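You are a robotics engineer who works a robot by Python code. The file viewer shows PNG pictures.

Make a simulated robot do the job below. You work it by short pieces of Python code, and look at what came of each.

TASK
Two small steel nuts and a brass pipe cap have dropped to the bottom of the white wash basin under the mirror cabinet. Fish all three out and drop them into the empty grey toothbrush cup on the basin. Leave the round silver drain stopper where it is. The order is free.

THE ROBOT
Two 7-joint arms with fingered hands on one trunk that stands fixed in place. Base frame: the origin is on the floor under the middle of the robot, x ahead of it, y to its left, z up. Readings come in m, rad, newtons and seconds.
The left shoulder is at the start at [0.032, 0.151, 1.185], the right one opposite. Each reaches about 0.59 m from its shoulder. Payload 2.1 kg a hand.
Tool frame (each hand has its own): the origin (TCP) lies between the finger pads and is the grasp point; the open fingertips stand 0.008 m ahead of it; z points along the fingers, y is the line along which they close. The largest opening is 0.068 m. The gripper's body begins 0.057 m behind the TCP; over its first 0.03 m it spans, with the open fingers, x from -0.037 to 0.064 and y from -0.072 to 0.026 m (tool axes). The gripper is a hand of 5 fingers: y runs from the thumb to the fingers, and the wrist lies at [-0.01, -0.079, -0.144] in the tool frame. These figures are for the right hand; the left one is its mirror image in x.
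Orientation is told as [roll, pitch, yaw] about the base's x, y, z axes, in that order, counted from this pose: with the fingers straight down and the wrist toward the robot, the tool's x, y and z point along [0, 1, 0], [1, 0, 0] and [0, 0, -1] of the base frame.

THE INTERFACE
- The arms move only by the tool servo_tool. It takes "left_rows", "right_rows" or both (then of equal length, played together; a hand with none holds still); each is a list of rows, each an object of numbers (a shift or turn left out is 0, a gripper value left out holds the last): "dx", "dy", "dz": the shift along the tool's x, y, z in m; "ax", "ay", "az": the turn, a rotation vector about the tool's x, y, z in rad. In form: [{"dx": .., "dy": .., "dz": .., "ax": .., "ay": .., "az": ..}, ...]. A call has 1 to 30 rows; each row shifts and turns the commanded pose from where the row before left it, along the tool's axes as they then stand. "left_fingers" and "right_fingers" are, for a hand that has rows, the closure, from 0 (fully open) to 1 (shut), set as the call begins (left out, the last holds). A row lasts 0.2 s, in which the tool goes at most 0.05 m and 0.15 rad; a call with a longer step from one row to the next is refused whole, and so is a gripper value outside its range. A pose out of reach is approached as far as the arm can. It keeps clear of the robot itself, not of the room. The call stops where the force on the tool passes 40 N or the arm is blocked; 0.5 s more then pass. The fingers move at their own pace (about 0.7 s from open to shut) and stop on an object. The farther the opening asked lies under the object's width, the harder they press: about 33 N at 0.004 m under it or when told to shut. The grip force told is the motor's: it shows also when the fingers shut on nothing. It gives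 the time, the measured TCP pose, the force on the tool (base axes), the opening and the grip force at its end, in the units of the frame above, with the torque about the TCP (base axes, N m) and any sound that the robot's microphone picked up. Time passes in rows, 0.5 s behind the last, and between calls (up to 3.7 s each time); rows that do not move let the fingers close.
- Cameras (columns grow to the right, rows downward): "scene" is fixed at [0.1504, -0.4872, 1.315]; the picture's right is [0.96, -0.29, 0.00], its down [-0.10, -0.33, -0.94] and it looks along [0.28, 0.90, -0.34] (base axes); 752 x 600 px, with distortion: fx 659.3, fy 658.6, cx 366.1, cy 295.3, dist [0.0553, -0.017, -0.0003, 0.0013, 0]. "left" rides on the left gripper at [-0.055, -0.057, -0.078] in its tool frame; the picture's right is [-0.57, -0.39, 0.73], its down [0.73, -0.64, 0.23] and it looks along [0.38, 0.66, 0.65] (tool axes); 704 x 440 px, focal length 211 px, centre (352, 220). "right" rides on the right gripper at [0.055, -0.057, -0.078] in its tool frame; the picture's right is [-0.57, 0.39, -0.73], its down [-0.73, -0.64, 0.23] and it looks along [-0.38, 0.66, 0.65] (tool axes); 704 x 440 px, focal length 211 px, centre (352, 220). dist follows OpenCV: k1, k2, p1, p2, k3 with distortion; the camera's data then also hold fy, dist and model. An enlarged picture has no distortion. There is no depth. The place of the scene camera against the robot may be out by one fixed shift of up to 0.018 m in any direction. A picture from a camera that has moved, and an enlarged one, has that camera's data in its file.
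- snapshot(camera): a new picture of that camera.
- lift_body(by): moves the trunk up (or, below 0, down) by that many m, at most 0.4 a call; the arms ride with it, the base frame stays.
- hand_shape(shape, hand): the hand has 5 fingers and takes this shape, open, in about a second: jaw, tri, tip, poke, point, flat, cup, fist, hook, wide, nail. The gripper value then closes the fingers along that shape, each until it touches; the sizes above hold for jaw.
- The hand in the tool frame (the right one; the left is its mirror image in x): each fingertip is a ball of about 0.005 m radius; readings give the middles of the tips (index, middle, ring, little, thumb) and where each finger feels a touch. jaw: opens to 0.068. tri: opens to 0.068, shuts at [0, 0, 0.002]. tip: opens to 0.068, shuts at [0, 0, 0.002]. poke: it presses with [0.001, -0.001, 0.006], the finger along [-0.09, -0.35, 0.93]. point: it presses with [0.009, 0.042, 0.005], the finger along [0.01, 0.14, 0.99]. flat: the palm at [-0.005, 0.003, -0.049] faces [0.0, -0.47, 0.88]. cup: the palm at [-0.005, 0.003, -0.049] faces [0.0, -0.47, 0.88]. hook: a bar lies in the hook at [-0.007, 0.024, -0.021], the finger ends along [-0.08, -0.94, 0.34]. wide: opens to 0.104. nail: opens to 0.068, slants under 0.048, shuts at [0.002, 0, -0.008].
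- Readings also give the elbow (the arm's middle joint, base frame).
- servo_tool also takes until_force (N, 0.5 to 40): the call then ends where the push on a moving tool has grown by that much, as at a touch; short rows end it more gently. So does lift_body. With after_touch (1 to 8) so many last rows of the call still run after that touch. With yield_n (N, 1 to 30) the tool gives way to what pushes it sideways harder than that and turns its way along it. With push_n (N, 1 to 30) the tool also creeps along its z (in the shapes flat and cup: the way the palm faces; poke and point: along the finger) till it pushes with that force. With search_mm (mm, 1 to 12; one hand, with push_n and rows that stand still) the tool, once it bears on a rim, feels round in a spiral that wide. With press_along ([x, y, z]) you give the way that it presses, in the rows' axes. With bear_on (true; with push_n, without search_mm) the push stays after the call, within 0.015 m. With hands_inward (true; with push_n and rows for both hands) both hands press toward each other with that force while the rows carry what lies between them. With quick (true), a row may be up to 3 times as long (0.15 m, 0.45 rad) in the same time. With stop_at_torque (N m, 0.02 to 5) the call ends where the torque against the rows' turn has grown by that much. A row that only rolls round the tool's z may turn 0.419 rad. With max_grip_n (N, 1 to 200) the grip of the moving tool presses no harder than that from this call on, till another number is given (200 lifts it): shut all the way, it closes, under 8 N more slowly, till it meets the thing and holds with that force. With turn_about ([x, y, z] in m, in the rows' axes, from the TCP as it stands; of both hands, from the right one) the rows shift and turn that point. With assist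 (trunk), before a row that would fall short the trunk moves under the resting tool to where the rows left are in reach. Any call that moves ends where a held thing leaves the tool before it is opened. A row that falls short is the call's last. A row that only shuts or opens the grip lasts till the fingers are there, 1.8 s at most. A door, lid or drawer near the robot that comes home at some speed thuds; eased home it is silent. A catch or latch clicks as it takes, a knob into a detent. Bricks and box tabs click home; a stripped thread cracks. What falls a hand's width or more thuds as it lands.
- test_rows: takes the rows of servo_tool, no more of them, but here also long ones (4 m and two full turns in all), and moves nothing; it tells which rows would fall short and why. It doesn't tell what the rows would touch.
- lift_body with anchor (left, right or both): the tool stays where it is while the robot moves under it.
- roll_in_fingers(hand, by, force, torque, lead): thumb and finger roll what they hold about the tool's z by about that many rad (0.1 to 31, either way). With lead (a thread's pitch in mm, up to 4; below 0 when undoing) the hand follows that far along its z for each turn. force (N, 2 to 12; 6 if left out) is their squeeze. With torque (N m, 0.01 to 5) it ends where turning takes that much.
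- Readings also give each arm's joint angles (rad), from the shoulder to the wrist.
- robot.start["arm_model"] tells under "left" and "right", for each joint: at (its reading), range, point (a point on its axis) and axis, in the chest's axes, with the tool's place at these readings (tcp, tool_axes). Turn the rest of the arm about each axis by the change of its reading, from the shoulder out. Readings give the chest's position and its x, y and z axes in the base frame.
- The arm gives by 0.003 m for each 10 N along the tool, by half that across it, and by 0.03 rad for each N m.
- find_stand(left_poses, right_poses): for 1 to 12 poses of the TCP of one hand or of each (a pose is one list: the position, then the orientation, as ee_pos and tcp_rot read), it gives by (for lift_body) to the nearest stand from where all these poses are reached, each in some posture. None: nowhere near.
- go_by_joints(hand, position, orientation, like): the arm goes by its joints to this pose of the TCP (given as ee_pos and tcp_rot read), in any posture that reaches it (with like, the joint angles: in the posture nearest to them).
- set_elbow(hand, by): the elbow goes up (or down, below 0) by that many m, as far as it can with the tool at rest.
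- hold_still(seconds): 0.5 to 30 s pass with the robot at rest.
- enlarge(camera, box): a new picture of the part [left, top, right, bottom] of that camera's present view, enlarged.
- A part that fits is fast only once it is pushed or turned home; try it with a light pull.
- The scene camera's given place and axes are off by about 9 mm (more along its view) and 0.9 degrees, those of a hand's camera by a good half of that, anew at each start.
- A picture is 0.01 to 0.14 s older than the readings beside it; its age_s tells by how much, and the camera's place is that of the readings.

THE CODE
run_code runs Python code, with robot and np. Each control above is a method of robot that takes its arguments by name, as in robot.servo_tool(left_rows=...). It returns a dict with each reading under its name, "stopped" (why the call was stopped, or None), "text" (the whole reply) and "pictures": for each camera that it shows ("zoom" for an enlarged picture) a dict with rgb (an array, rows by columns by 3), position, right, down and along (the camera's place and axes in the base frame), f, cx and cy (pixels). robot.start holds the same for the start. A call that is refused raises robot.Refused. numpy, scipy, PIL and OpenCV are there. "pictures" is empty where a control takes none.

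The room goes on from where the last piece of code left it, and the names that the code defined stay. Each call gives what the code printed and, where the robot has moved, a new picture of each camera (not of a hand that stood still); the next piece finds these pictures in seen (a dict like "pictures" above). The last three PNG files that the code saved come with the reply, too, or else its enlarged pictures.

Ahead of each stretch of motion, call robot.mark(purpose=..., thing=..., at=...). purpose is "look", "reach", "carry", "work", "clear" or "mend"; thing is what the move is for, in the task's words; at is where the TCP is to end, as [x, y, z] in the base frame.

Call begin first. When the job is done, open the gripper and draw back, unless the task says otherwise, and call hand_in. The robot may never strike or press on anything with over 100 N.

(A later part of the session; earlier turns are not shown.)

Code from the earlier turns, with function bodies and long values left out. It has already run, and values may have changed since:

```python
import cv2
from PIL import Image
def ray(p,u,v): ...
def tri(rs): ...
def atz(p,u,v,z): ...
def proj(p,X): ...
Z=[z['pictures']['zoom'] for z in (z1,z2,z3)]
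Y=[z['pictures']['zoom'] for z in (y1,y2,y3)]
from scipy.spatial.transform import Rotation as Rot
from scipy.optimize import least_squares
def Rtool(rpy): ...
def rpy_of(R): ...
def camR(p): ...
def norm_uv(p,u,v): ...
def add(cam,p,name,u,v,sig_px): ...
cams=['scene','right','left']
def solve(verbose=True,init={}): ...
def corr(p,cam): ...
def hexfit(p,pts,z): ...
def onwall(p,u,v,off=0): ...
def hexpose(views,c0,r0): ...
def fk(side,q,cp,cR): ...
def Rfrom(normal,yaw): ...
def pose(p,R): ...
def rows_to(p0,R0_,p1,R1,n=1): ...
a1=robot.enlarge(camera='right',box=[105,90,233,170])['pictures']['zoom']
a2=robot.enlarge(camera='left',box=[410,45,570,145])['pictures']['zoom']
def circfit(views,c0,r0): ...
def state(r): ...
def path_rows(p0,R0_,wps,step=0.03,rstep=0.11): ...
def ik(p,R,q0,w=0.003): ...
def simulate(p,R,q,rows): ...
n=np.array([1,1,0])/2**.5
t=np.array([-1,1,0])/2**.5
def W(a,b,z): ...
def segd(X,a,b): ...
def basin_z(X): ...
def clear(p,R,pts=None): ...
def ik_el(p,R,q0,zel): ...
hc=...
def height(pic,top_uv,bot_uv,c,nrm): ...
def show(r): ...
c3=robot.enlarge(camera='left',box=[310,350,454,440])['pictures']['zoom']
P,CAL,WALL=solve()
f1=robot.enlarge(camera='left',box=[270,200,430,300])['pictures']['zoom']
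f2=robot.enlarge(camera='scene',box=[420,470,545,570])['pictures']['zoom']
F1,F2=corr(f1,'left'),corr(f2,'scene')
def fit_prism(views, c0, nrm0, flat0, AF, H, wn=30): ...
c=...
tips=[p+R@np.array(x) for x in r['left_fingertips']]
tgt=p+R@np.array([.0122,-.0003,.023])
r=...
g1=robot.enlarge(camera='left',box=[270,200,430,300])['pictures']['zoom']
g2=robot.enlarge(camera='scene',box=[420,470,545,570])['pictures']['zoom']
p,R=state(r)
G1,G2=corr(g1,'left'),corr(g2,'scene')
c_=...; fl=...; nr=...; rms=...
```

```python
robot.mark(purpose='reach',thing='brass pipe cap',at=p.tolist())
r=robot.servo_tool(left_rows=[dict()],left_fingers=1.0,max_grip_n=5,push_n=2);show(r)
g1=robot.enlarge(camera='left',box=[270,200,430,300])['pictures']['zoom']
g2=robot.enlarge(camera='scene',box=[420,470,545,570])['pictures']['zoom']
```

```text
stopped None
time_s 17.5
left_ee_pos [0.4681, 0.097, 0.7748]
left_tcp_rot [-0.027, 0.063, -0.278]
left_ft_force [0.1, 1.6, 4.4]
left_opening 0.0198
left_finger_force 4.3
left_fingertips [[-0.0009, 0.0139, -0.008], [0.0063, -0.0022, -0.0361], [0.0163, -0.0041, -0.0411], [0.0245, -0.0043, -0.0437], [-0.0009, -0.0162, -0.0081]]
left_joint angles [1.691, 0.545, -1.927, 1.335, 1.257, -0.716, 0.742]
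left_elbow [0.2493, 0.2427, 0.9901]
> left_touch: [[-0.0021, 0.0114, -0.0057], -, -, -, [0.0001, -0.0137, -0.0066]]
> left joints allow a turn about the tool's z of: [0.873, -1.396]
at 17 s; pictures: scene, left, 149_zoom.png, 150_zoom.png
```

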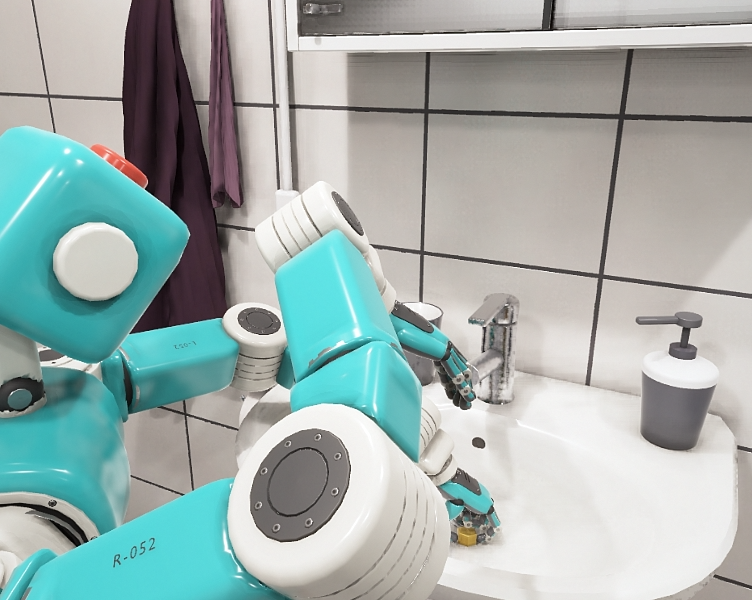

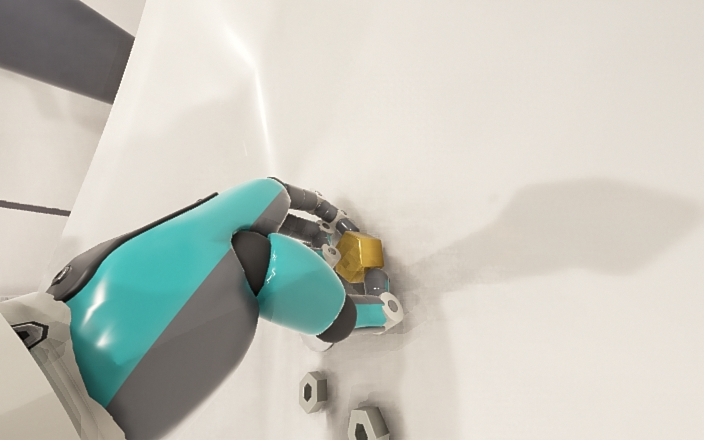

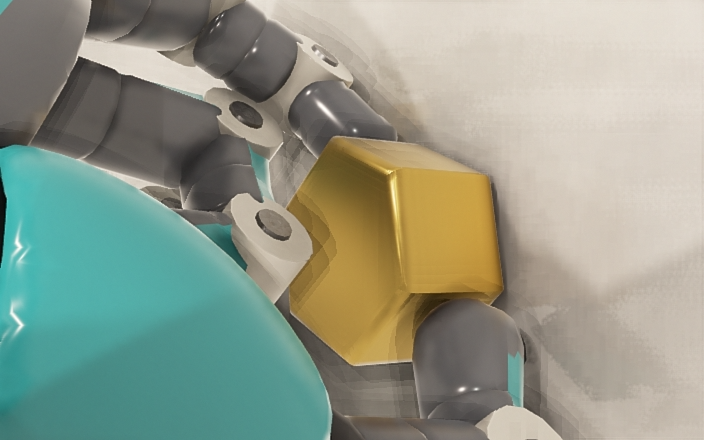

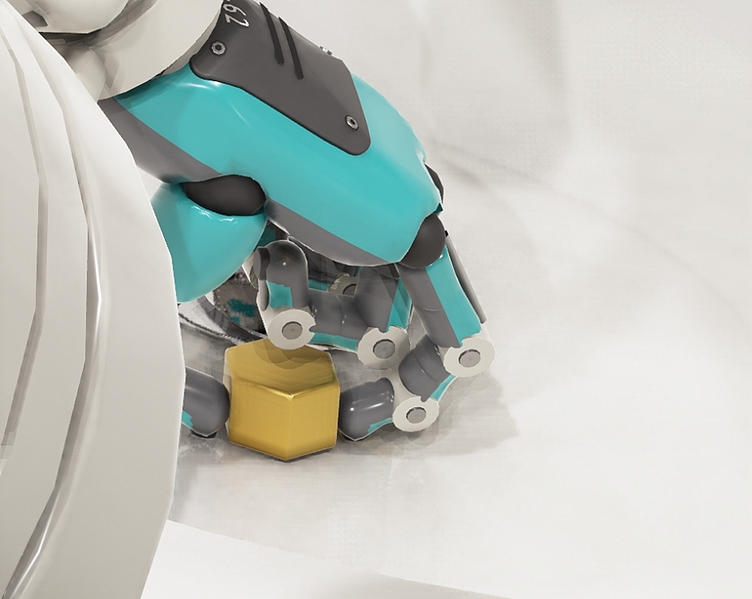

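```python
from scipy.interpolate import PchipInterpolator, CubicSpline
from scipy.spatial.transform import RotationSpline
def flow(p0,R0_,wps,vmax=0.032,v0=0.008,v1=0.008,acc=0.006):
    Ps=np.array([p0]+[w[0] for w in wps],float);Rs=[R0_]+[w[1] for w in wps]
    u=np.r_[0,np.cumsum(np.linalg.norm(np.diff(Ps,axis=0),axis=1))]
    cs=PchipInterpolator(u,Ps);rv=PchipInterpolator(u,[Rot.from_matrix(R0_.T@Rq).as_rotvec() for Rq in Rs])
    uu=np.linspace(0,u[-1],600);L=np.r_[0,np.cumsum(np.linalg.norm(np.diff(cs(uu),axis=0),axis=1))]
    for N in range(1,60):
        st=np.array([min(vmax,v0+acc*i,v1+acc*(N-1-i)) for i in range(N)])
        if st.sum()>=L[-1]:break
    us=np.interp(np.cumsum(st)*L[-1]/st.sum(),L,uu)
    poses=[(cs(a),R0_@Rot.from_rotvec(rv(a)).as_matrix()) for a in us]
    rows=[];p_,R_=np.array(p0,float),R0_
    for p1,R1 in poses: rows+=rows_to(p_,R_,p1,R1,1);p_,R_=p1,R1
    return rows,poses
def check(rows,poses,verbose=False):
    cl=[clear(*x) for x in poses]
    if verbose:
        for x,c_ in zip(poses,cl):print(x[0],c_)
    print(len(rows),'rows; max turn',round(max(np.linalg.norm([w['ax'],w['ay'],w['az']]) for w in rows),3),{k:min(c_[k] for c_ in cl) for k in cl[0]})
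    tx=robot.test_rows(left_rows=rows)['text'];print(tx.split('\n')[0]);return tx.startswith('every row')
def Rtilt(tilt,yaw): return Rfrom([-np.sin(tilt)*np.cos(yaw),-np.sin(tilt)*np.sin(yaw),np.cos(tilt)],yaw)
CUP=np.array([0.4812,0.3076,0.985])
Rcup=Rtilt(0.15,0.3);pcup=np.array([CUP[0]+.001,CUP[1],1.0])
p,R=state(r)
wps=[(p-R[:,2]*.024,R),([0.425,0.095,0.865],Rtilt(0,-0.2)),([0.375,0.15,0.95],Rtilt(.08,0)),([0.40,0.235,1.015],Rtilt(.13,.2)),([0.455,0.29,1.018],Rcup),(pcup,Rcup)]
rows,poses=flow(p,R,wps,acc=0.004);ok=check(rows,poses,True)
cp=np.array(r['chest position']);cR=np.array(r['chest axes']).T
simulate(p,R,r['left_joint angles'],rows);
```

```text
[0.4692 0.0971 0.7824] {'spout': 0.025, 'aer': 0.031, 'lever': 0.075, 'tap': 0.097, 'cup': 0.105, 'basin': 0.008, 'wall': 0.193}
[0.4697 0.0972 0.7938] {'spout': 0.021, 'aer': 0.029, 'lever': 0.067, 'tap': 0.094, 'cup': 0.104, 'basin': 0.02, 'wall': 0.192}
[0.468  0.0971 0.8089] {'spout': 0.02, 'aer': 0.031, 'lever': 0.059, 'tap': 0.093, 'cup': 0.106, 'basin': 0.035, 'wall': 0.194}
[0.4587 0.0965 0.8254] {'spout': 0.029, 'aer': 0.027, 'lever': 0.062, 'tap': 0.097, 'cup': 0.112, 'basin': 0.05, 'wall': 0.201}
[0.4436 0.0956 0.8427] {'spout': 0.027, 'aer': 0.03, 'lever': 0.074, 'tap': 0.106, 'cup': 0.124, 'basin': 0.063, 'wall': 0.213}
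[0.4263 0.095  0.863 ] {'spout': 0.03, 'aer': 0.035, 'lever': 0.082, 'tap': 0.118, 'cup': 0.139, 'basin': 0.076, 'wall': 0.226}
[0.4092 0.1005 0.8874] {'spout': 0.031, 'aer': 0.039, 'lever': 0.077, 'tap': 0.127, 'cup': 0.137, 'basin': 0.09, 'wall': 0.234}
[0.393  0.1141 0.9094] {'spout': 0.039, 'aer': 0.047, 'lever': 0.076, 'tap': 0.133, 'cup': 0.127, 'basin': 0.103, 'wall': 0.236}
[0.3801 0.132  0.9305] {'spout': 0.052, 'aer': 0.062, 'lever': 0.078, 'tap': 0.137, 'cup': 0.114, 'basin': 0.119, 'wall': 0.233}
[0.375  0.1523 0.9525] {'spout': 0.06, 'aer': 0.07, 'lever': 0.079, 'tap': 0.137, 'cup': 0.099, 'basin': 0.145, 'wall': 0.223}
[0.378  0.1732 0.9745] {'spout': 0.065, 'aer': 0.075, 'lever': 0.072, 'tap': 0.132, 'cup': 0.08, 'basin': 0.17, 'wall': 0.207}
[0.3841 0.1953 0.9946] {'spout': 0.077, 'aer': 0.085, 'lever': 0.072, 'tap': 0.127, 'cup': 0.06, 'basin': 0.192, 'wall': 0.188}
[0.3932 0.2197 1.0105] {'spout': 0.094, 'aer': 0.101, 'lever': 0.079, 'tap': 0.117, 'cup': 0.056, 'basin': 0.208, 'wall': 0.165}
[0.407  0.246  1.0159] {'spout': 0.107, 'aer': 0.115, 'lever': 0.09, 'tap': 0.106, 'cup': 0.045, 'basin': 0.184, 'wall': 0.138}
[0.4252 0.2655 1.0172] {'spout': 0.111, 'aer': 0.125, 'lever': 0.093, 'tap': 0.095, 'cup': 0.046, 'basin': 0.147, 'wall': 0.112}
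[0.4427 0.2803 1.0179] {'spout': 0.113, 'aer': 0.127, 'lever': 0.091, 'tap': 0.086, 'cup': 0.038, 'basin': 0.146, 'wall': 0.09}
[0.4577 0.292  1.0177] {'spout': 0.112, 'aer': 0.122, 'lever': 0.084, 'tap': 0.08, 'cup': 0.038, 'basin': 0.146, 'wall': 0.071}
[0.4691 0.2999 1.0116] {'spout': 0.108, 'aer': 0.115, 'lever': 0.078, 'tap': 0.075, 'cup': 0.032, 'basin': 0.131, 'wall': 0.057}
[0.477  0.3047 1.0047] {'spout': 0.103, 'aer': 0.109, 'lever': 0.073, 'tap': 0.072, 'cup': 0.025, 'basin': 0.124, 'wall': 0.048}
[0.4822 0.3076 1.    ] {'spout': 0.099, 'aer': 0.105, 'lever': 0.069, 'tap': 0.069, 'cup': 0.02, 'basin': 0.119, 'wall': 0.043}
20 rows; max turn 0.063 {'spout': 0.02, 'aer': 0.027, 'lever': 0.059, 'tap': 0.069, 'cup': 0.02, 'basin': 0.008, 'wall': 0.043}
every row is in reach
[0.4692 0.0971 0.7824] q [ 1.71  0.55 -1.92  1.33  1.29 -0.73  0.71] el [0.2505 0.2435 0.9959] wr [0.4056 0.1295 0.9306] 0.0
[0.4697 0.0972 0.7938] q [ 1.73  0.56 -1.91  1.34  1.31 -0.75  0.7 ] el [0.2499 0.2451 1.0017] wr [0.4062 0.1296 0.9421] 0.0
[0.468  0.0971 0.8089] q [ 1.77  0.58 -1.9   1.38  1.32 -0.79  0.71] el [0.2482 0.2486 1.0098] wr [0.404  0.1293 0.957 ] 0.0
[0.4587 0.0965 0.8254] q [ 1.83  0.62 -1.9   1.49  1.28 -0.84  0.79] el [0.2432 0.2571 1.0199] wr [0.3922 0.1273 0.9728] 0.0
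[0.4436 0.0956 0.8427] q [ 1.89  0.68 -1.9   1.65  1.21 -0.9   0.92] el [0.2356 0.2679 1.0301] wr [0.3731 0.1241 0.9886] 0.0
[0.4263 0.095  0.863 ] q [ 1.95  0.73 -1.89  1.8   1.16 -0.99  1.04] el [0.2269 0.278  1.0408] wr [0.3511 0.1206 1.007 ] 0.0
[0.4092 0.1005 0.8874] q [ 2.03  0.8  -1.86  1.94  1.16 -1.08  1.13] el [0.2151 0.2895 1.0519] wr [0.3295 0.123  1.0296] 0.0
[0.393  0.1141 0.9094] q [ 2.11  0.89 -1.84  2.05  1.18 -1.16  1.17] el [0.1994 0.3035 1.0596] wr [0.3092 0.1328 1.0497] 0.0
[0.3801 0.132  0.9305] q [ 2.18  0.97 -1.82  2.12  1.22 -1.24  1.18] el [0.1822 0.3168 1.0644] wr [0.2927 0.1463 1.0691] 0.0
[0.375  0.1523 0.9525] q [ 2.24  1.04 -1.79  2.13  1.27 -1.3   1.15] el [0.1674 0.3263 1.0675] wr [0.2843 0.1615 1.0894] 0.0
[0.378  0.1732 0.9745] q [ 2.3   1.08 -1.77  2.08  1.32 -1.35  1.09] el [0.158  0.3311 1.0703] wr [0.2847 0.1773 1.11  ] 0.0
[0.3841 0.1953 0.9946] q [ 2.34  1.1  -1.75  1.99  1.35 -1.39  1.01] el [0.152  0.3336 1.0728] wr [0.289  0.1943 1.1288] 0.0
[0.3932 0.2197 1.0105] q [ 2.36  1.11 -1.75  1.89  1.36 -1.41  0.93] el [0.149  0.3346 1.0744] wr [0.2966 0.2133 1.1436] 0.0
[0.407  0.246  1.0159] q [ 2.36  1.11 -1.76  1.77  1.33 -1.39  0.86] el [0.1493 0.3347 1.0735] wr [0.3094 0.2339 1.1479] 0.0
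[0.4252 0.2655 1.0172] q [ 2.33  1.08 -1.77  1.63  1.32 -1.35  0.8 ] el [0.1563 0.3305 1.0745] wr [0.3271 0.2489 1.1483] 0.0
[0.4427 0.2803 1.0179] q [ 2.3   1.03 -1.77  1.48  1.32 -1.31  0.74] el [0.1654 0.3244 1.076 ] wr [0.3444 0.261  1.1484] 0.0
[0.4577 0.292  1.0177] q [ 2.27  0.98 -1.77  1.34  1.33 -1.26  0.67] el [0.1746 0.3176 1.077 ] wr [0.3594 0.272  1.1481] 0.0
[0.4691 0.2999 1.0116] q [ 2.24  0.95 -1.78  1.25  1.34 -1.22  0.61] el [0.1818 0.3129 1.0751] wr [0.3708 0.2798 1.142 ] 0.0
[0.477  0.3047 1.0047] q [ 2.21  0.93 -1.78  1.19  1.35 -1.18  0.58] el [0.1869 0.3097 1.0727] wr [0.3787 0.2846 1.1352] 0.0
[0.4822 0.3076 1.    ] q [ 2.18  0.91 -1.78  1.14  1.36 -1.16  0.56] el [0.1906 0.3073 1.071 ] wr [0.3839 0.2875 1.1304] 0.0
at 17 s; pictures: scene
```

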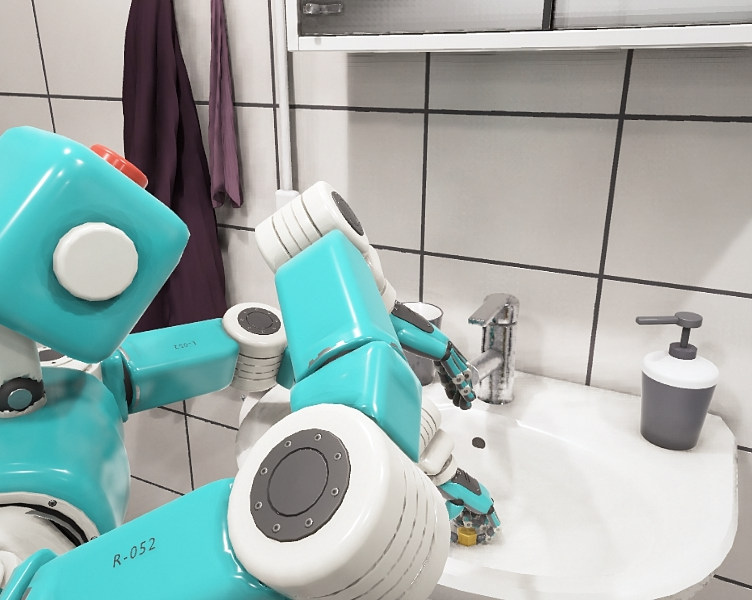

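```python
pcup=np.array([CUP[0]+.002,CUP[1]+.0005,0.997])
p1=p-R[:,2]*.016
wps=[(p-R[:,2]*.028,R),([0.425,0.095,0.865],Rtilt(0,-0.2)),([0.378,0.15,0.95],Rtilt(.08,0)),([0.402,0.235,1.012],Rtilt(.13,.2)),([0.457,0.29,1.015],Rcup),(pcup,Rcup)]
rows,poses=flow(p1,R,wps,acc=0.004,v0=.009)
rows=[dict(dx=0,dy=0,dz=-.008,ax=0,ay=0,az=0)]*2+rows
if check(rows,poses):
    robot.mark(purpose='carry',thing='brass pipe cap',at=pcup.tolist())
    r=robot.servo_tool(left_rows=rows);show(r)
    h1=robot.enlarge(camera='left',box=[240,150,528,330])['pictures']['zoom']
    h2=robot.enlarge(camera='right',box=[105,90,233,170])['pictures']['zoom']
    p,R=state(r);H1=corr(h1,'left')
    im=np.ascontiguousarray(h1['rgb']).copy()
    for a in np.linspace(0,6.28,40):
        u=proj(H1,CUP+.0385*np.array([np.cos(a),np.sin(a),0]));cv2.circle(im,(int(u[0]),int(u[1])),2,(255,0,0),-1)
    Image.fromarray(im).save('a.png');Image.fromarray(h2['rgb']).save('b.png')
```

```text
21 rows; max turn 0.063 {'spout': 0.019, 'aer': 0.026, 'lever': 0.057, 'tap': 0.068, 'cup': 0.017, 'basin': 0.025, 'wall': 0.042}
every row is in reach
stopped None
time_s 22.7
left_ee_pos [0.4831, 0.3086, 0.9966]
left_tcp_rot [-0.002, -0.142, 0.299]
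left_ft_force [-0.1, -0.4, -0.4]
left_opening 0.018
left_finger_force 4.5
left_fingertips [[-0.0017, 0.0129, -0.0071], [0.006, -0.002, -0.0364], [0.0163, -0.003, -0.0419], [0.0252, -0.0043, -0.0458], [-0.0009, -0.0162, -0.0081]]
left_joint angles [2.164, 0.918, -1.756, 1.155, 1.346, -1.161, 0.567]
left_elbow [0.1907, 0.309, 1.0688]
> left_touch: [[-0.0005, 0.0111, -0.0069], -, -, -, [0.0003, -0.0112, -0.0053]]
> left joints allow a turn about the tool's z of: [0.698, -1.222]
at 23 s; pictures: scene, left, a.png, b.png
```

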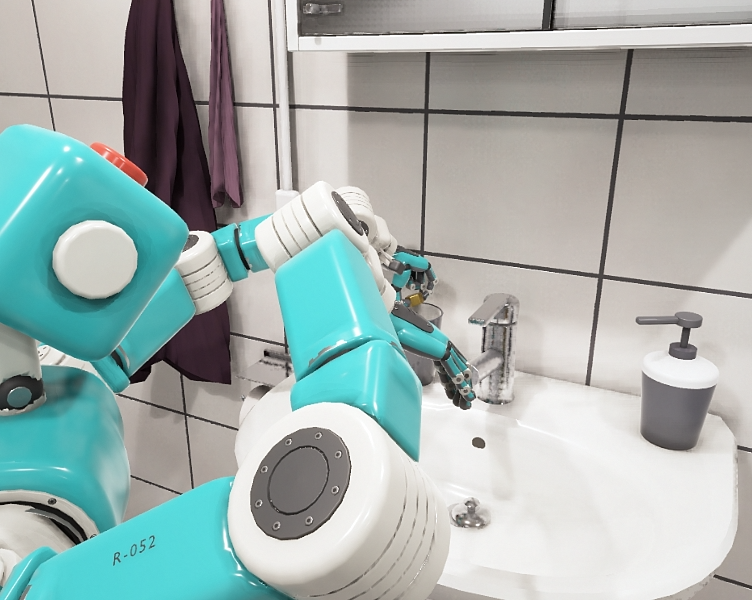

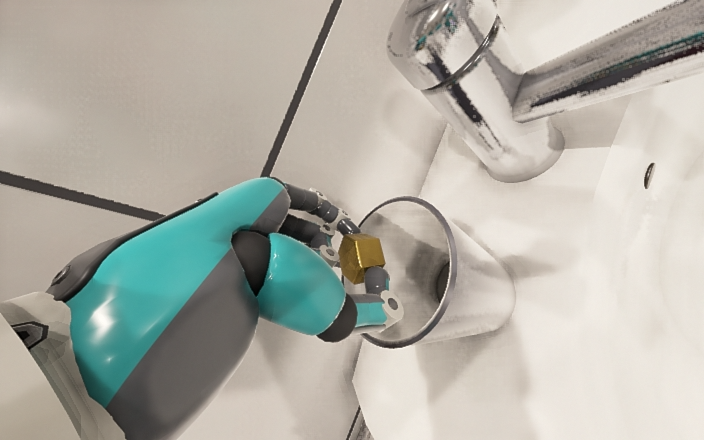

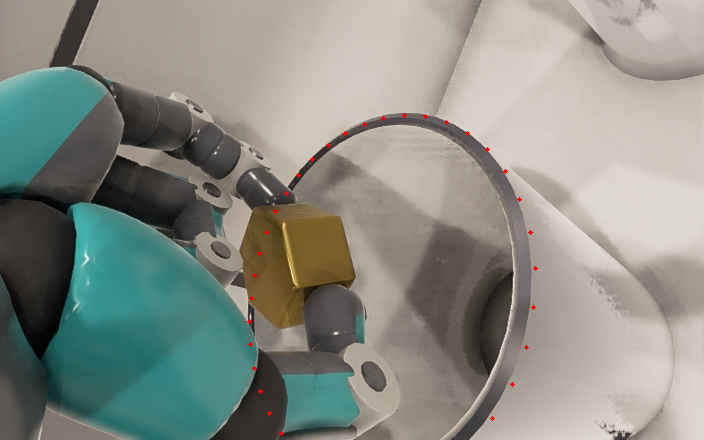

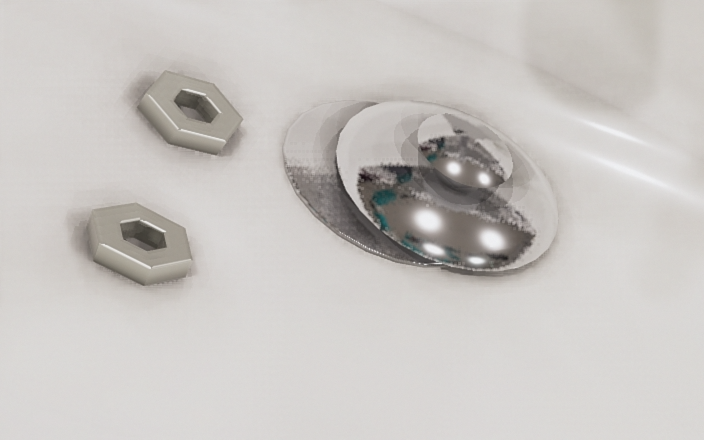

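```python
robot.mark(purpose='clear',thing='brass pipe cap',at=p.tolist())
r=robot.servo_tool(left_rows=[dict()],left_fingers=0.5);show(r)
h1=robot.enlarge(camera='left',box=[320,185,560,335])['pictures']['zoom']
```

```text
stopped None
time_s 24.0
left_ee_pos [0.4832, 0.3086, 0.9967]
left_tcp_rot [-0.002, -0.142, 0.297]
left_ft_force [-0.2, 1.1, 0.2]
left_opening 0.0339
left_finger_force 0.1
left_fingertips [[0.0007, 0.0221, -0.0069], [0.0055, -0.0032, -0.0323], [0.0155, -0.0038, -0.0378], [0.0235, -0.0052, -0.042], [0.001, -0.0237, -0.0072]]
left_joint angles [2.164, 0.918, -1.756, 1.155, 1.346, -1.161, 0.567]
left_elbow [0.1907, 0.309, 1.0688]
> left joints allow a turn about the tool's z of: [0.698, -1.222]
at 24 s; pictures: scene, left, 160_zoom.png
```

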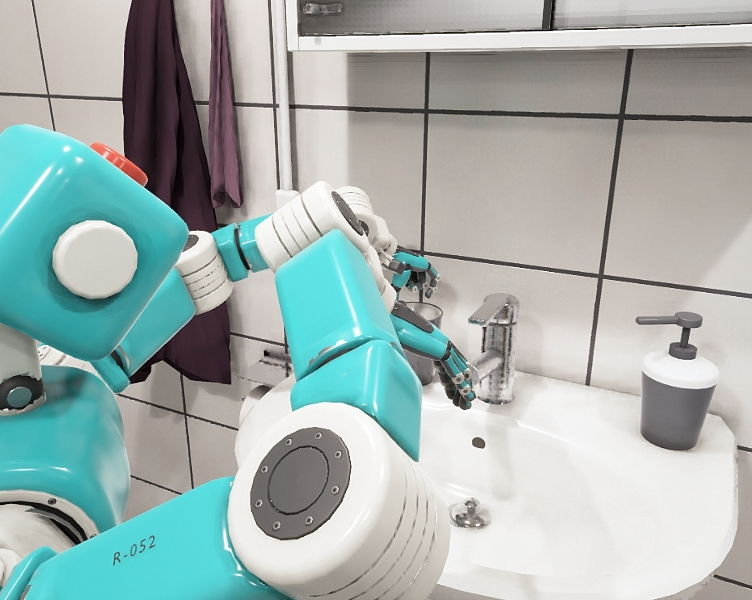

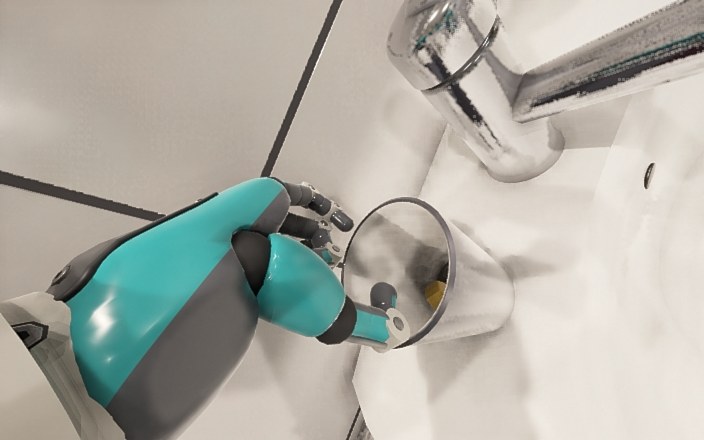

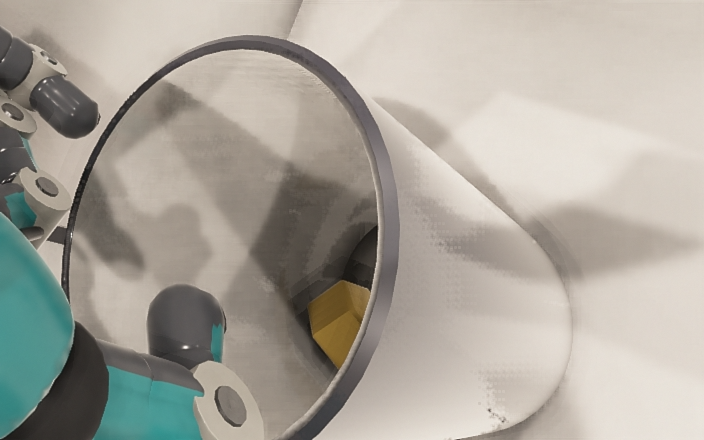

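```python
P,CAL,WALL=solve(False)
C3=corr(c3,'left');Zc=[corr(p_,c) for p_,c in zip(Z,cams)];A1=corr(a1,'right')
T=lambda L:[(u,v,'t') for u,v in L];Bt=lambda L:[(u,v,'b') for u,v in L]
Btop=[(357,222),(415,225),(461,322),(447,420),(382,408),(342,308)];Atop=[(153,75),(194,110),(199,191),(162,237),(120,199),(119,118)]
hB=hexpose([(C3,Btop),(Zc[0],[(127,248),(169,249),(195,270),(185,291),(142,289),(115,268)]),(A1,[(134,203),(183,227),(192,260),(152,268),(102,243),(94,210)])],P['B'],.008)
hA=hexpose([(C3,Atop),(Zc[0],[(246,159),(286,172),(297,201),(268,213),(228,202),(218,172)]),(A1,[(167,71),(210,81),(242,117),(226,141),(181,130),(150,94)])],P['A'],.008)
print(P['B'],hB,height(C3,(461,322),(507,312),P['B'],hB['normal']));print(P['A'],hA,height(C3,(199,191),(234,188),P['A'],hA['normal']))
RB=Rfrom(hB['normal'],np.radians(hB['flat']));RA=Rfrom(hA['normal'],np.radians(hA['flat']))
for nm,Rq in(('B',RB),('A',RA)):
    g=P[nm]+Rq[:,2]*.009
    print(nm,g,clear(g,Rq),clear(g-Rq[:,2]*.025,Rq),'knob',Rq.T@(P['knob']-g),'other',Rq.T@(P['A' if nm=='B' else 'B']-g))
p,R=state(r)
hovB=P['B']-RB[:,2]*.008+RB[:,0]*.001
wps=[([0.452,0.288,1.012],Rcup),([0.395,0.235,0.985],Rtilt(.08,.35)),([0.385,0.175,0.90],Rtilt(-.04,.4)),(hovB-RB[:,2]*.028+[-.008,0,0],RB),(hovB,RB)]
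rows,poses=flow(p,R,wps,acc=0.006,v1=.006);check(rows,poses,True)
simulate(p,R,r['left_joint angles'],rows);
```

```text
[0.4247 0.1483 0.7856] {'normal': array([0.1847, 0.0166, 0.9827]), 'flat': np.float64(25.8), 'AF': np.float64(0.0144), 'rms': np.float64(1.46)} (np.float64(0.0068), np.float64(6.231644735655654))
[0.4568 0.1714 0.7817] {'normal': array([ 0.1445, -0.1335,  0.9805]), 'flat': np.float64(-2.7), 'AF': np.float64(0.0144), 'rms': np.float64(1.62)} (np.float64(0.0063999999999999994), np.float64(1.9337055531925404))
B [0.423  0.1482 0.7767] {'spout': 0.053, 'aer': 0.061, 'lever': 0.097, 'tap': 0.106, 'cup': 0.075, 'basin': 0.001, 'wall': 0.189} {'spout': 0.044, 'aer': 0.054, 'lever': 0.08, 'tap': 0.094, 'cup': 0.073, 'basin': 0.027, 'wall': 0.185} knob [-0.0375  0.0557 -0.0305] other [ 0.0065  0.0391 -0.0115]
A [0.4555 0.1726 0.7729] {'spout': 0.032, 'aer': 0.037, 'lever': 0.08, 'tap': 0.066, 'cup': 0.061, 'basin': -0.004, 'wall': 0.149} {'spout': 0.021, 'aer': 0.03, 'lever': 0.061, 'tap': 0.054, 'cup': 0.064, 'basin': 0.021, 'wall': 0.149} knob [-0.0283  0.0357 -0.0312] other [-0.0239 -0.0317 -0.0112]
[0.4779 0.3054 1.0007] {'spout': 0.1, 'aer': 0.107, 'lever': 0.071, 'tap': 0.07, 'cup': 0.021, 'basin': 0.12, 'wall': 0.047}
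[0.4683 0.2995 1.0069] {'spout': 0.105, 'aer': 0.112, 'lever': 0.076, 'tap': 0.075, 'cup': 0.027, 'basin': 0.126, 'wall': 0.058}
[0.4539 0.2894 1.0119] {'spout': 0.109, 'aer': 0.119, 'lever': 0.083, 'tap': 0.08, 'cup': 0.032, 'basin': 0.14, 'wall': 0.075}
[0.4349 0.2753 1.0095] {'spout': 0.109, 'aer': 0.123, 'lever': 0.091, 'tap': 0.088, 'cup': 0.038, 'basin': 0.137, 'wall': 0.099}
[0.4129 0.2578 1.0008] {'spout': 0.106, 'aer': 0.116, 'lever': 0.092, 'tap': 0.101, 'cup': 0.029, 'basin': 0.147, 'wall': 0.126}
[0.3961 0.238  0.9873] {'spout': 0.097, 'aer': 0.104, 'lever': 0.088, 'tap': 0.111, 'cup': 0.034, 'basin': 0.179, 'wall': 0.151}
[0.3906 0.2171 0.9675] {'spout': 0.079, 'aer': 0.086, 'lever': 0.08, 'tap': 0.113, 'cup': 0.043, 'basin': 0.169, 'wall': 0.169}
[0.3874 0.1996 0.9441] {'spout': 0.063, 'aer': 0.071, 'lever': 0.076, 'tap': 0.117, 'cup': 0.055, 'basin': 0.148, 'wall': 0.182}
[0.3855 0.1844 0.919 ] {'spout': 0.055, 'aer': 0.063, 'lever': 0.08, 'tap': 0.121, 'cup': 0.066, 'basin': 0.124, 'wall': 0.193}
[0.3859 0.1717 0.8926] {'spout': 0.052, 'aer': 0.059, 'lever': 0.088, 'tap': 0.123, 'cup': 0.074, 'basin': 0.099, 'wall': 0.201}
[0.3979 0.161  0.8681] {'spout': 0.044, 'aer': 0.047, 'lever': 0.09, 'tap': 0.113, 'cup': 0.075, 'basin': 0.082, 'wall': 0.199}
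[0.4126 0.1535 0.846 ] {'spout': 0.039, 'aer': 0.039, 'lever': 0.081, 'tap': 0.102, 'cup': 0.074, 'basin': 0.067, 'wall': 0.193}
[0.4217 0.1501 0.8263] {'spout': 0.042, 'aer': 0.042, 'lever': 0.074, 'tap': 0.095, 'cup': 0.073, 'basin': 0.05, 'wall': 0.188}
[0.4244 0.1495 0.81  ] {'spout': 0.047, 'aer': 0.05, 'lever': 0.078, 'tap': 0.094, 'cup': 0.073, 'basin': 0.035, 'wall': 0.187}
[0.4255 0.1494 0.799 ] {'spout': 0.046, 'aer': 0.056, 'lever': 0.083, 'tap': 0.096, 'cup': 0.073, 'basin': 0.024, 'wall': 0.186}
[0.4257 0.1493 0.7935] {'spout': 0.047, 'aer': 0.057, 'lever': 0.085, 'tap': 0.098, 'cup': 0.073, 'basin': 0.019, 'wall': 0.186}
16 rows; max turn 0.063 {'spout': 0.039, 'aer': 0.039, 'lever': 0.071, 'tap': 0.07, 'cup': 0.021, 'basin': 0.019, 'wall': 0.047}
every row is in reach
[0.4779 0.3054 1.0007] q [ 2.18  0.93 -1.75  1.18  1.34 -1.18  0.57] el [0.188  0.31   1.0698] wr [0.3801 0.2861 1.1316] 0.0
[0.4683 0.2995 1.0069] q [ 2.21  0.96 -1.75  1.27  1.33 -1.22  0.62] el [0.1811 0.3149 1.0716] wr [0.3702 0.2798 1.1375] 0.0
[0.4539 0.2894 1.0119] q [ 2.25  1.01 -1.75  1.4   1.31 -1.27  0.7 ] el [0.172  0.3213 1.0726] wr [0.3556 0.2694 1.1424] 0.0
[0.4349 0.2753 1.0095] q [ 2.28  1.06 -1.75  1.57  1.28 -1.34  0.81] el [0.1618 0.3286 1.0709] wr [0.3377 0.2547 1.1407] 0.0
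[0.4129 0.2578 1.0008] q [ 2.3   1.11 -1.76  1.74  1.27 -1.41  0.94] el [0.1537 0.3343 1.0683] wr [0.3191 0.2365 1.1344] 0.0
[0.3961 0.238  0.9873] q [ 2.3   1.12 -1.76  1.88  1.27 -1.47  1.08] el [0.1526 0.3353 1.067 ] wr [0.3071 0.2163 1.124 ] 0.0
[0.3906 0.2171 0.9675] q [ 2.26  1.08 -1.78  1.95  1.26 -1.48  1.21] el [0.1604 0.3311 1.0661] wr [0.3063 0.1957 1.1072] 0.0
[0.3874 0.1996 0.9441] q [ 2.21  1.04 -1.81  2.    1.23 -1.48  1.32] el [0.1697 0.3263 1.063 ] wr [0.3074 0.1787 1.0864] 0.0
[0.3855 0.1844 0.919 ] q [ 2.15  1.   -1.83  2.03  1.2  -1.46  1.42] el [0.1801 0.3204 1.0583] wr [0.3101 0.1642 1.0639] 0.0
[0.3859 0.1717 0.8926] q [ 2.08  0.95 -1.86  2.02  1.17 -1.43  1.51] el [0.1921 0.3126 1.0518] wr [0.3165 0.1523 1.0405] 0.0
[0.3979 0.161  0.8681] q [ 2.    0.84 -1.88  1.9   1.18 -1.4   1.52] el [0.2105 0.2967 1.0451] wr [0.3378 0.1403 1.0199] 0.0
[0.4126 0.1535 0.846 ] q [ 1.93  0.74 -1.89  1.74  1.2  -1.37  1.49] el [0.2267 0.2794 1.0364] wr [0.3609 0.131  1.0006] 0.0
[0.4217 0.1501 0.8263] q [ 1.87  0.68 -1.91  1.64  1.19 -1.33  1.48] el [0.2356 0.2685 1.0271] wr [0.374  0.1266 0.982 ] 0.0
[0.4244 0.1495 0.81  ] q [ 1.83  0.66 -1.92  1.61  1.16 -1.29  1.49] el [0.2386 0.265  1.0191] wr [0.3769 0.126  0.9658] 0.0
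[0.4255 0.1494 0.799 ] q [ 1.8   0.65 -1.93  1.59  1.14 -1.26  1.5 ] el [0.2401 0.2631 1.0137] wr [0.3779 0.1258 0.9548] 0.0
[0.4257 0.1493 0.7935] q [ 1.79  0.64 -1.94  1.58  1.13 -1.25  1.51] el [0.2407 0.2622 1.011 ] wr [0.3782 0.1258 0.9493] 0.0
at 24 s; pictures: scene
```

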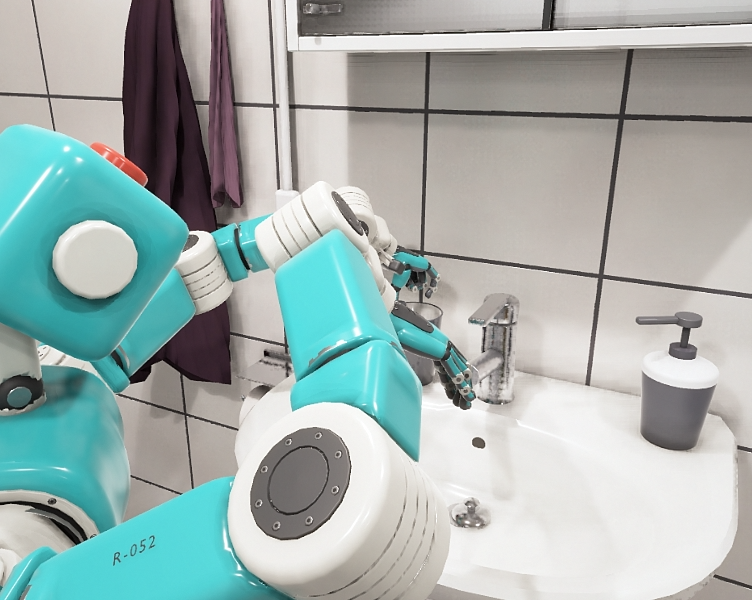

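```python
views=[(A1,[(337,155),(400,100),(558,222),(520,268),(470,273),(400,248),(355,205)]),(Zc[2],[(171,255),(190,286),(235,296),(290,278),(319,235),(255,176)]),(Zc[0],[(372,272),(395,320),(440,341),(490,346),(560,330),(600,290),(606,265)]),(corr(a2,'left'),[(218,285),(235,315),(270,319),(330,290),(362,245)])]
def cres(x):
    nr=np.array([x[3],x[4],1]);nr/=np.linalg.norm(nr);o=[]
    for pic,pts in views:
        for u,v in pts:
            oo,d=ray(pic,u,v);X=oo+d*((x[:3]-oo)@nr)/(d@nr);o.append(np.linalg.norm(X-x[:3])-x[5])
    return o
so=least_squares(cres,[.493,.139,.778,0,0,.024]);ST=so.x;print(ST,np.abs(so.fun).max())
stn=np.array([ST[3],ST[4],1]);stn/=np.linalg.norm(stn)
def stopper_d(X):
    d=X-ST[:3];h=d@stn;rad=np.linalg.norm(d-np.outer(h,stn),axis=1)
    prof=np.array([[ST[5],-.003],[ST[5],0],[ST[5]*.9,.0025],[ST[5]*.7,.0055],[ST[5]*.4,.008],[.005,.009],[.01,.016],[.008,.019],[0,.02]])
    pp=np.vstack([np.linspace(prof[i],prof[i+1],8) for i in range(len(prof)-1)])
    return np.min(np.hypot(rad[:,None]-pp[:,0],h[:,None]-pp[:,1]),axis=1)
def nut_d(X,c,nr):
    d=X-c;h=d@nr;rad=np.linalg.norm(d-np.outer(h,nr),axis=1);return np.hypot(np.clip(rad-.008,0,None),np.clip(h,0,None))
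def fingers(op):
    a=op/2+.005
    idx=np.vstack([np.linspace([0,a,-.008],[0,a+.009,-.0143],4),np.linspace([0,a+.009,-.0143],[0,a+.018,-.027],4)])
    th=np.linspace([0,-a,-.008],[0,-a-.016,-.0145],5)
    mid=np.vstack([np.linspace([x,0,z],[x,.021,z],3) for x,z in((.007,-.022),(.017,-.026),(.027,-.03))])
    return np.vstack([idx,th,mid])
for nm,h_,yaws in(('B',hB,(25.8,15,-34.2)),('A',hA,(-2.7,7,12,57.3))):
    for yw in yaws:
        for lat in(1,0):
            ydir=np.array([np.cos(np.radians(yw)),np.sin(np.radians(yw)),0]);nn=h_['normal'].copy()
            if not lat: nn=(nn@ydir)*ydir+[0,0,nn[2]]
            Rq=Rfrom(nn,np.radians(yw));g=P[nm]-h_['normal']*.0066+Rq[:,2]*.002+Rq[:,0]*.0015
            X=g+fingers(.025)@Rq.T;o='A' if nm=='B' else 'B'
            print(nm,yw,lat,'stopper %.4f'%(stopper_d(X).min()-.0055),'other nut %.4f'%(nut_d(X,P[o],(hA if o=='A' else hB)['normal']).min()-.0055),'max n %.3f'%((X@n).max()+.005))
```

```text
[ 0.4946  0.1392  0.7762 -0.1443 -0.021   0.0236] 0.0012086677775795147
B 25.8 1 stopper 0.0249 other nut 0.0016 max n 0.446
B 25.8 0 stopper 0.0254 other nut 0.0013 max n 0.447
B 15 1 stopper 0.0211 other nut 0.0040 max n 0.445
B 15 0 stopper 0.0214 other nut 0.0038 max n 0.446
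B -34.2 1 stopper 0.0216 other nut 0.0139 max n 0.445
B -34.2 0 stopper 0.0226 other nut 0.0172 max n 0.442
A -2.7 1 stopper 0.0075 other nut 0.0124 max n 0.485
A -2.7 0 stopper 0.0082 other nut 0.0142 max n 0.487
A 7 1 stopper 0.0114 other nut 0.0073 max n 0.483
A 7 0 stopper 0.0125 other nut 0.0095 max n 0.486
A 12 1 stopper 0.0136 other nut 0.0047 max n 0.482
A 12 0 stopper 0.0147 other nut 0.0069 max n 0.485
A 57.3 1 stopper 0.0241 other nut 0.0014 max n 0.484
A 57.3 0 stopper 0.0251 other nut -0.0006 max n 0.483
at 24 s; pictures: none, as the robot has not moved
```

```python
A2=corr(a2,'left');Y1=corr(Y[1],'right')
X,e=tri([ray(Zc[0],680,185),ray(A1,590,112),ray(A2,178,235)]);print('shadow end',X,X@n,X@t,e)
X,e=tri([ray(Zc[0],620,170),ray(A1,530,85),ray(A2,165,255)]);print('shadow corner',X,X@n,X@t,e)
# shadow's edge on the cup side: straight edge in one view gives a plane, rays of another view cut it
for pic,ea,eb,pic2,pts in((A2,(0,168),(150,250),Zc[0],[(606,10),(605,60),(607,110),(614,155)]),(A2,(0,168),(150,250),A1,[(524,5),(525,40),(527,70)])):
    o,d1=ray(pic,*ea);_,d2=ray(pic,*eb);pn=np.cross(d1,d2)
    for uv in pts:
        oo,d=ray(pic2,*uv);X=oo+d*((o-oo)@pn)/(d@pn);print('edge n %.4f t %.4f z %.4f'%(X@n,X@t,X[2]))
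def enh(pic,name):
    g=cv2.GaussianBlur(pic['rgb'].astype(np.float32).mean(2),(0,0),1.5);lo,hi=np.percentile(g,[15,99]);Image.fromarray(np.clip((g-lo)/(hi-lo)*255,0,255).astype(np.uint8)).save(name)
enh(Z[0],'a.png');enh(a1,'b.png');enh(a2,'c.png')
```

```text
shadow end [0.5424 0.1452 0.7794] 0.4862363495654928 -0.28088125385366447 [0.0009, 0.0014, 0.0012]
shadow corner [0.5339 0.1549 0.7812] 0.4870549230054519 -0.26796160107897443 [0.0018, 0.001, 0.0028]
edge n 0.4928 t -0.2602 z 0.8133
edge n 0.4902 t -0.2614 z 0.8029
edge n 0.4880 t -0.2632 z 0.7923
edge n 0.4868 t -0.2658 z 0.7825
edge n 0.4903 t -0.2601 z 0.8063
edge n 0.4887 t -0.2628 z 0.7953
edge n 0.4875 t -0.2655 z 0.7852
at 24 s; pictures: a.png, b.png, c.png
```

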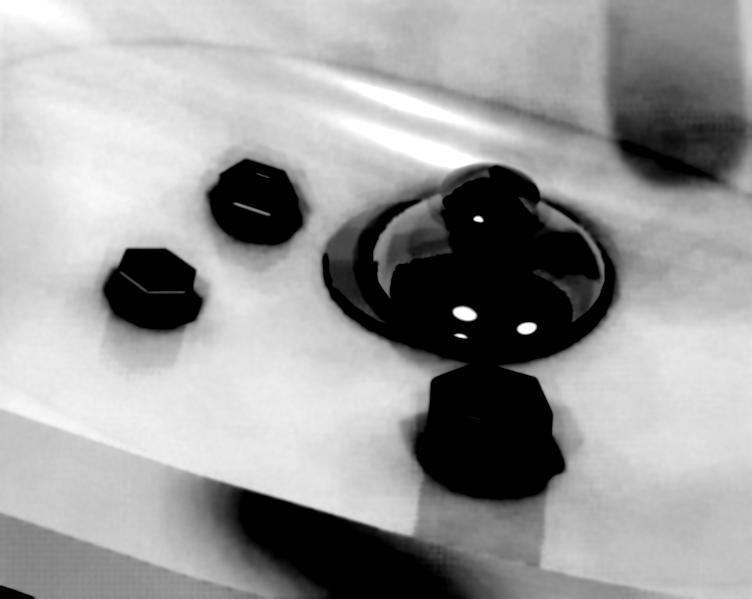

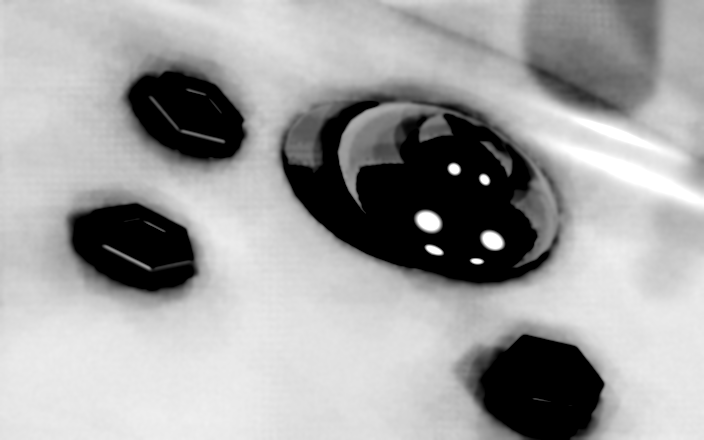

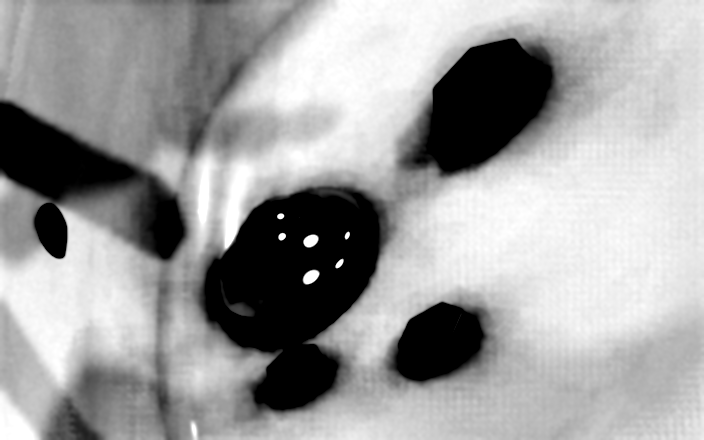

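```python
p,R=state(r)
RA=Rfrom(hA['normal']+[-.01,-.01,0],np.radians(-3))
hovA=P['A']-RA[:,2]*.003+RA[:,0]*.0015+RA[:,1]*.001
wps=[([0.452,0.288,1.012],Rcup),([0.397,0.24,0.985],Rtilt(.08,.2)),([0.388,0.195,0.90],Rfrom([.02,-.04,1],.08)),([0.44,0.168,0.82],Rfrom([.11,-.13,1],np.radians(-3))),(hovA-RA[:,2]*.012,RA),(hovA,RA)]
rows,poses=flow(p,R,wps,acc=0.005,v1=.005)
if check(rows,poses,True):
    robot.mark(purpose='reach',thing='steel nut',at=(hovA+RA[:,2]*.0115).tolist())
    r=robot.servo_tool(left_rows=rows,left_fingers=0.63);show(r)
    k1=robot.enlarge(camera='left',box=[315,210,435,300])['pictures']['zoom']
    p,R=state(r);K1=corr(k1,'left');print('A pred',proj(K1,P['A']),R.T@(P['A']-p))
```

```text
[0.4778 0.3053 1.0008] {'spout': 0.1, 'aer': 0.107, 'lever': 0.071, 'tap': 0.07, 'cup': 0.021, 'basin': 0.12, 'wall': 0.047}
[0.4688 0.2997 1.0067] {'spout': 0.105, 'aer': 0.112, 'lever': 0.076, 'tap': 0.074, 'cup': 0.027, 'basin': 0.126, 'wall': 0.058}
[0.4555 0.2906 1.0117] {'spout': 0.109, 'aer': 0.118, 'lever': 0.082, 'tap': 0.079, 'cup': 0.032, 'basin': 0.14, 'wall': 0.073}
[0.4382 0.278  1.0101] {'spout': 0.109, 'aer': 0.123, 'lever': 0.091, 'tap': 0.087, 'cup': 0.036, 'basin': 0.138, 'wall': 0.094}
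[0.4179 0.263  1.0028] {'spout': 0.106, 'aer': 0.118, 'lever': 0.092, 'tap': 0.097, 'cup': 0.031, 'basin': 0.143, 'wall': 0.118}
[0.3991 0.2444 0.9889] {'spout': 0.097, 'aer': 0.104, 'lever': 0.088, 'tap': 0.108, 'cup': 0.033, 'basin': 0.166, 'wall': 0.143}
[0.3929 0.2258 0.9665] {'spout': 0.079, 'aer': 0.086, 'lever': 0.079, 'tap': 0.111, 'cup': 0.032, 'basin': 0.166, 'wall': 0.159}
[0.3898 0.212  0.94  ] {'spout': 0.063, 'aer': 0.07, 'lever': 0.077, 'tap': 0.114, 'cup': 0.042, 'basin': 0.141, 'wall': 0.17}
[0.3882 0.2001 0.9124] {'spout': 0.056, 'aer': 0.063, 'lever': 0.083, 'tap': 0.116, 'cup': 0.051, 'basin': 0.116, 'wall': 0.179}
[0.3909 0.1885 0.8851] {'spout': 0.051, 'aer': 0.056, 'lever': 0.091, 'tap': 0.112, 'cup': 0.059, 'basin': 0.092, 'wall': 0.184}
[0.4053 0.178  0.861 ] {'spout': 0.045, 'aer': 0.046, 'lever': 0.094, 'tap': 0.097, 'cup': 0.062, 'basin': 0.075, 'wall': 0.182}
[0.4229 0.1708 0.8403] {'spout': 0.04, 'aer': 0.039, 'lever': 0.084, 'tap': 0.08, 'cup': 0.065, 'basin': 0.062, 'wall': 0.174}
[0.438  0.1681 0.8226] {'spout': 0.04, 'aer': 0.039, 'lever': 0.072, 'tap': 0.069, 'cup': 0.067, 'basin': 0.049, 'wall': 0.166}
[0.4513 0.1688 0.8094] {'spout': 0.03, 'aer': 0.035, 'lever': 0.063, 'tap': 0.058, 'cup': 0.066, 'basin': 0.037, 'wall': 0.156}
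[0.4596 0.1704 0.7985] {'spout': 0.022, 'aer': 0.031, 'lever': 0.061, 'tap': 0.053, 'cup': 0.063, 'basin': 0.022, 'wall': 0.148}
[0.4594 0.1717 0.7892] {'spout': 0.024, 'aer': 0.031, 'lever': 0.067, 'tap': 0.056, 'cup': 0.062, 'basin': 0.011, 'wall': 0.148}
[0.4583 0.1724 0.7847] {'spout': 0.027, 'aer': 0.033, 'lever': 0.071, 'tap': 0.059, 'cup': 0.061, 'basin': 0.007, 'wall': 0.148}
17 rows; max turn 0.063 {'spout': 0.022, 'aer': 0.031, 'lever': 0.061, 'tap': 0.053, 'cup': 0.021, 'basin': 0.007, 'wall': 0.047}
every row is in reach
stopped None
time_s 27.9
left_ee_pos [0.4596, 0.1711, 0.7824]
left_tcp_rot [0.138, 0.137, -0.033]
left_ft_force [-0.6, -0.1, -0.6]
left_opening 0.0242
left_finger_force 0.1
left_fingertips [[-0.001, 0.0166, -0.0065], [0.0064, -0.0032, -0.0308], [0.016, -0.0035, -0.0359], [0.0241, -0.004, -0.0415], [-0.001, -0.0172, -0.0084]]
left_joint angles [1.775, 0.656, -2.004, 1.395, 1.183, -0.913, 0.876]
left_elbow [0.2414, 0.2664, 1.008]
> left joints allow a turn about the tool's z of: [1.047, -1.396]
A pred [353.126  239.6588] [ 0.0001 -0.0027  0.0011]
at 28 s; pictures: scene, left, 166_zoom.png
```

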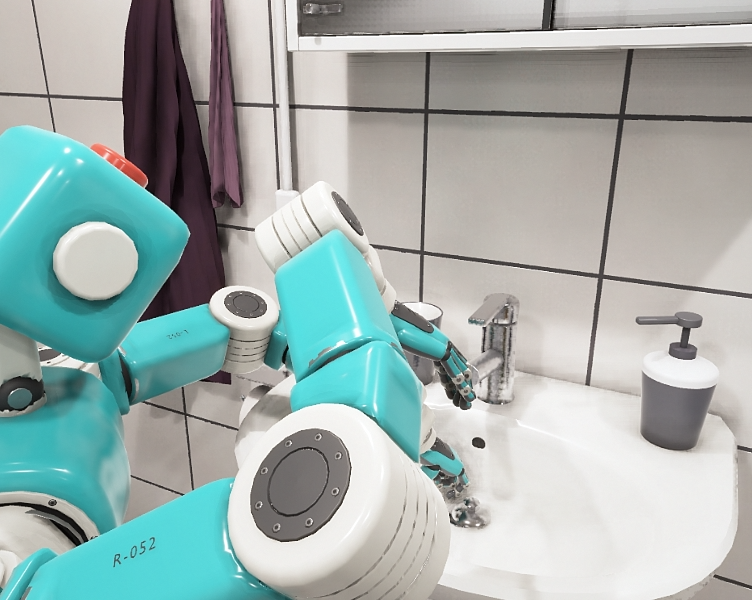

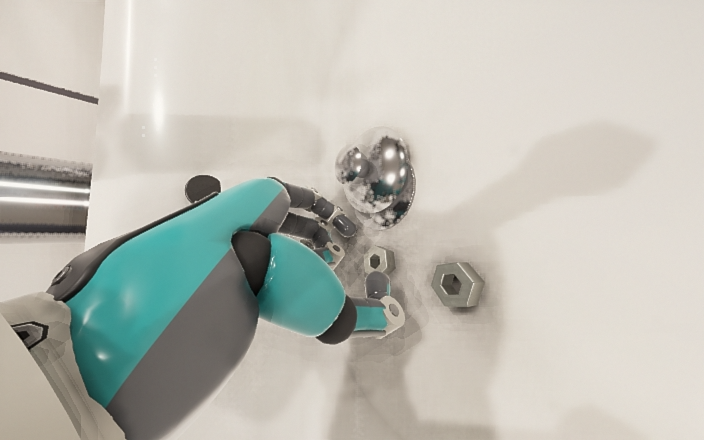

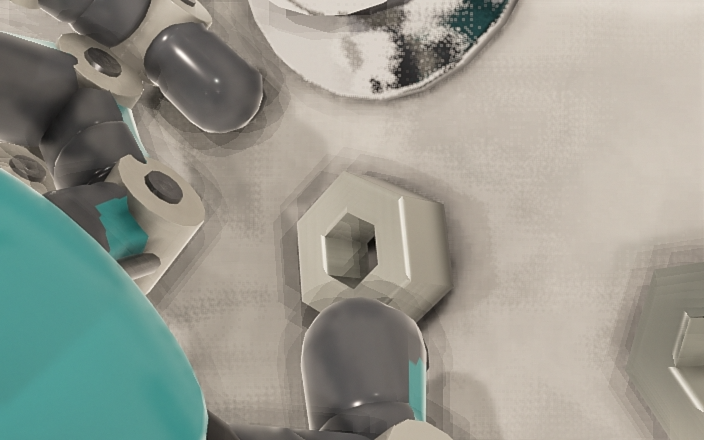

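```python
robot.mark(purpose='reach',thing='steel nut',at=(hovA+RA[:,2]*.0115).tolist())
r=robot.servo_tool(left_rows=[dict(dx=.0004,dy=-.0004,dz=.005),dict(dz=.004),dict(dz=.002),dict(dz=.002),dict(dz=.002)],until_force=2);show(r)
k2=robot.enlarge(camera='left',box=[315,210,435,300])['pictures']['zoom']
p,R=state(r);K2=corr(k2,'left');print('A pred',proj(K2,P['A']),R.T@(P['A']-p))
print([proj(K2,p+R@np.array(r['left_fingertips'][i])) for i in(0,4)])
```

```text
stopped stopped in row 5 (left hand): the force on the tool changed by as much as was asked; the commanded pose now lies on the row's line, as far along as the tool got
time_s 29.7
left_ee_pos [0.4587, 0.1746, 0.7701]
left_tcp_rot [0.136, 0.137, -0.033]
left_ft_force [1.0, 0.6, 2.1]
left_opening 0.0242
left_finger_force 0.2
left_fingertips [[-0.001, 0.0166, -0.0065], [0.0064, -0.0032, -0.0308], [0.016, -0.0035, -0.0359], [0.0241, -0.004, -0.0415], [-0.0007, -0.0178, -0.0086]]
left_joint angles [1.745, 0.663, -2.007, 1.393, 1.152, -0.888, 0.894]
left_elbow [0.2353, 0.266, 0.9985]
> left_touch: [[-0.0034, 0.0152, -0.0026], -, -, -, -]
> left joints allow a turn about the tool's z of: [1.047, -1.396]
> stopped in row 5 (left hand): the force on the tool changed by as much as was asked; the commanded pose now lies on the row's line, as far along as the tool got
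A pred [280.0583 226.0951] [-0.0017 -0.0034 -0.0116]
[array([234.8658, 100.6079]), array([364.5068, 361.5659])]
at 30 s; pictures: scene, left, 169_zoom.png
```

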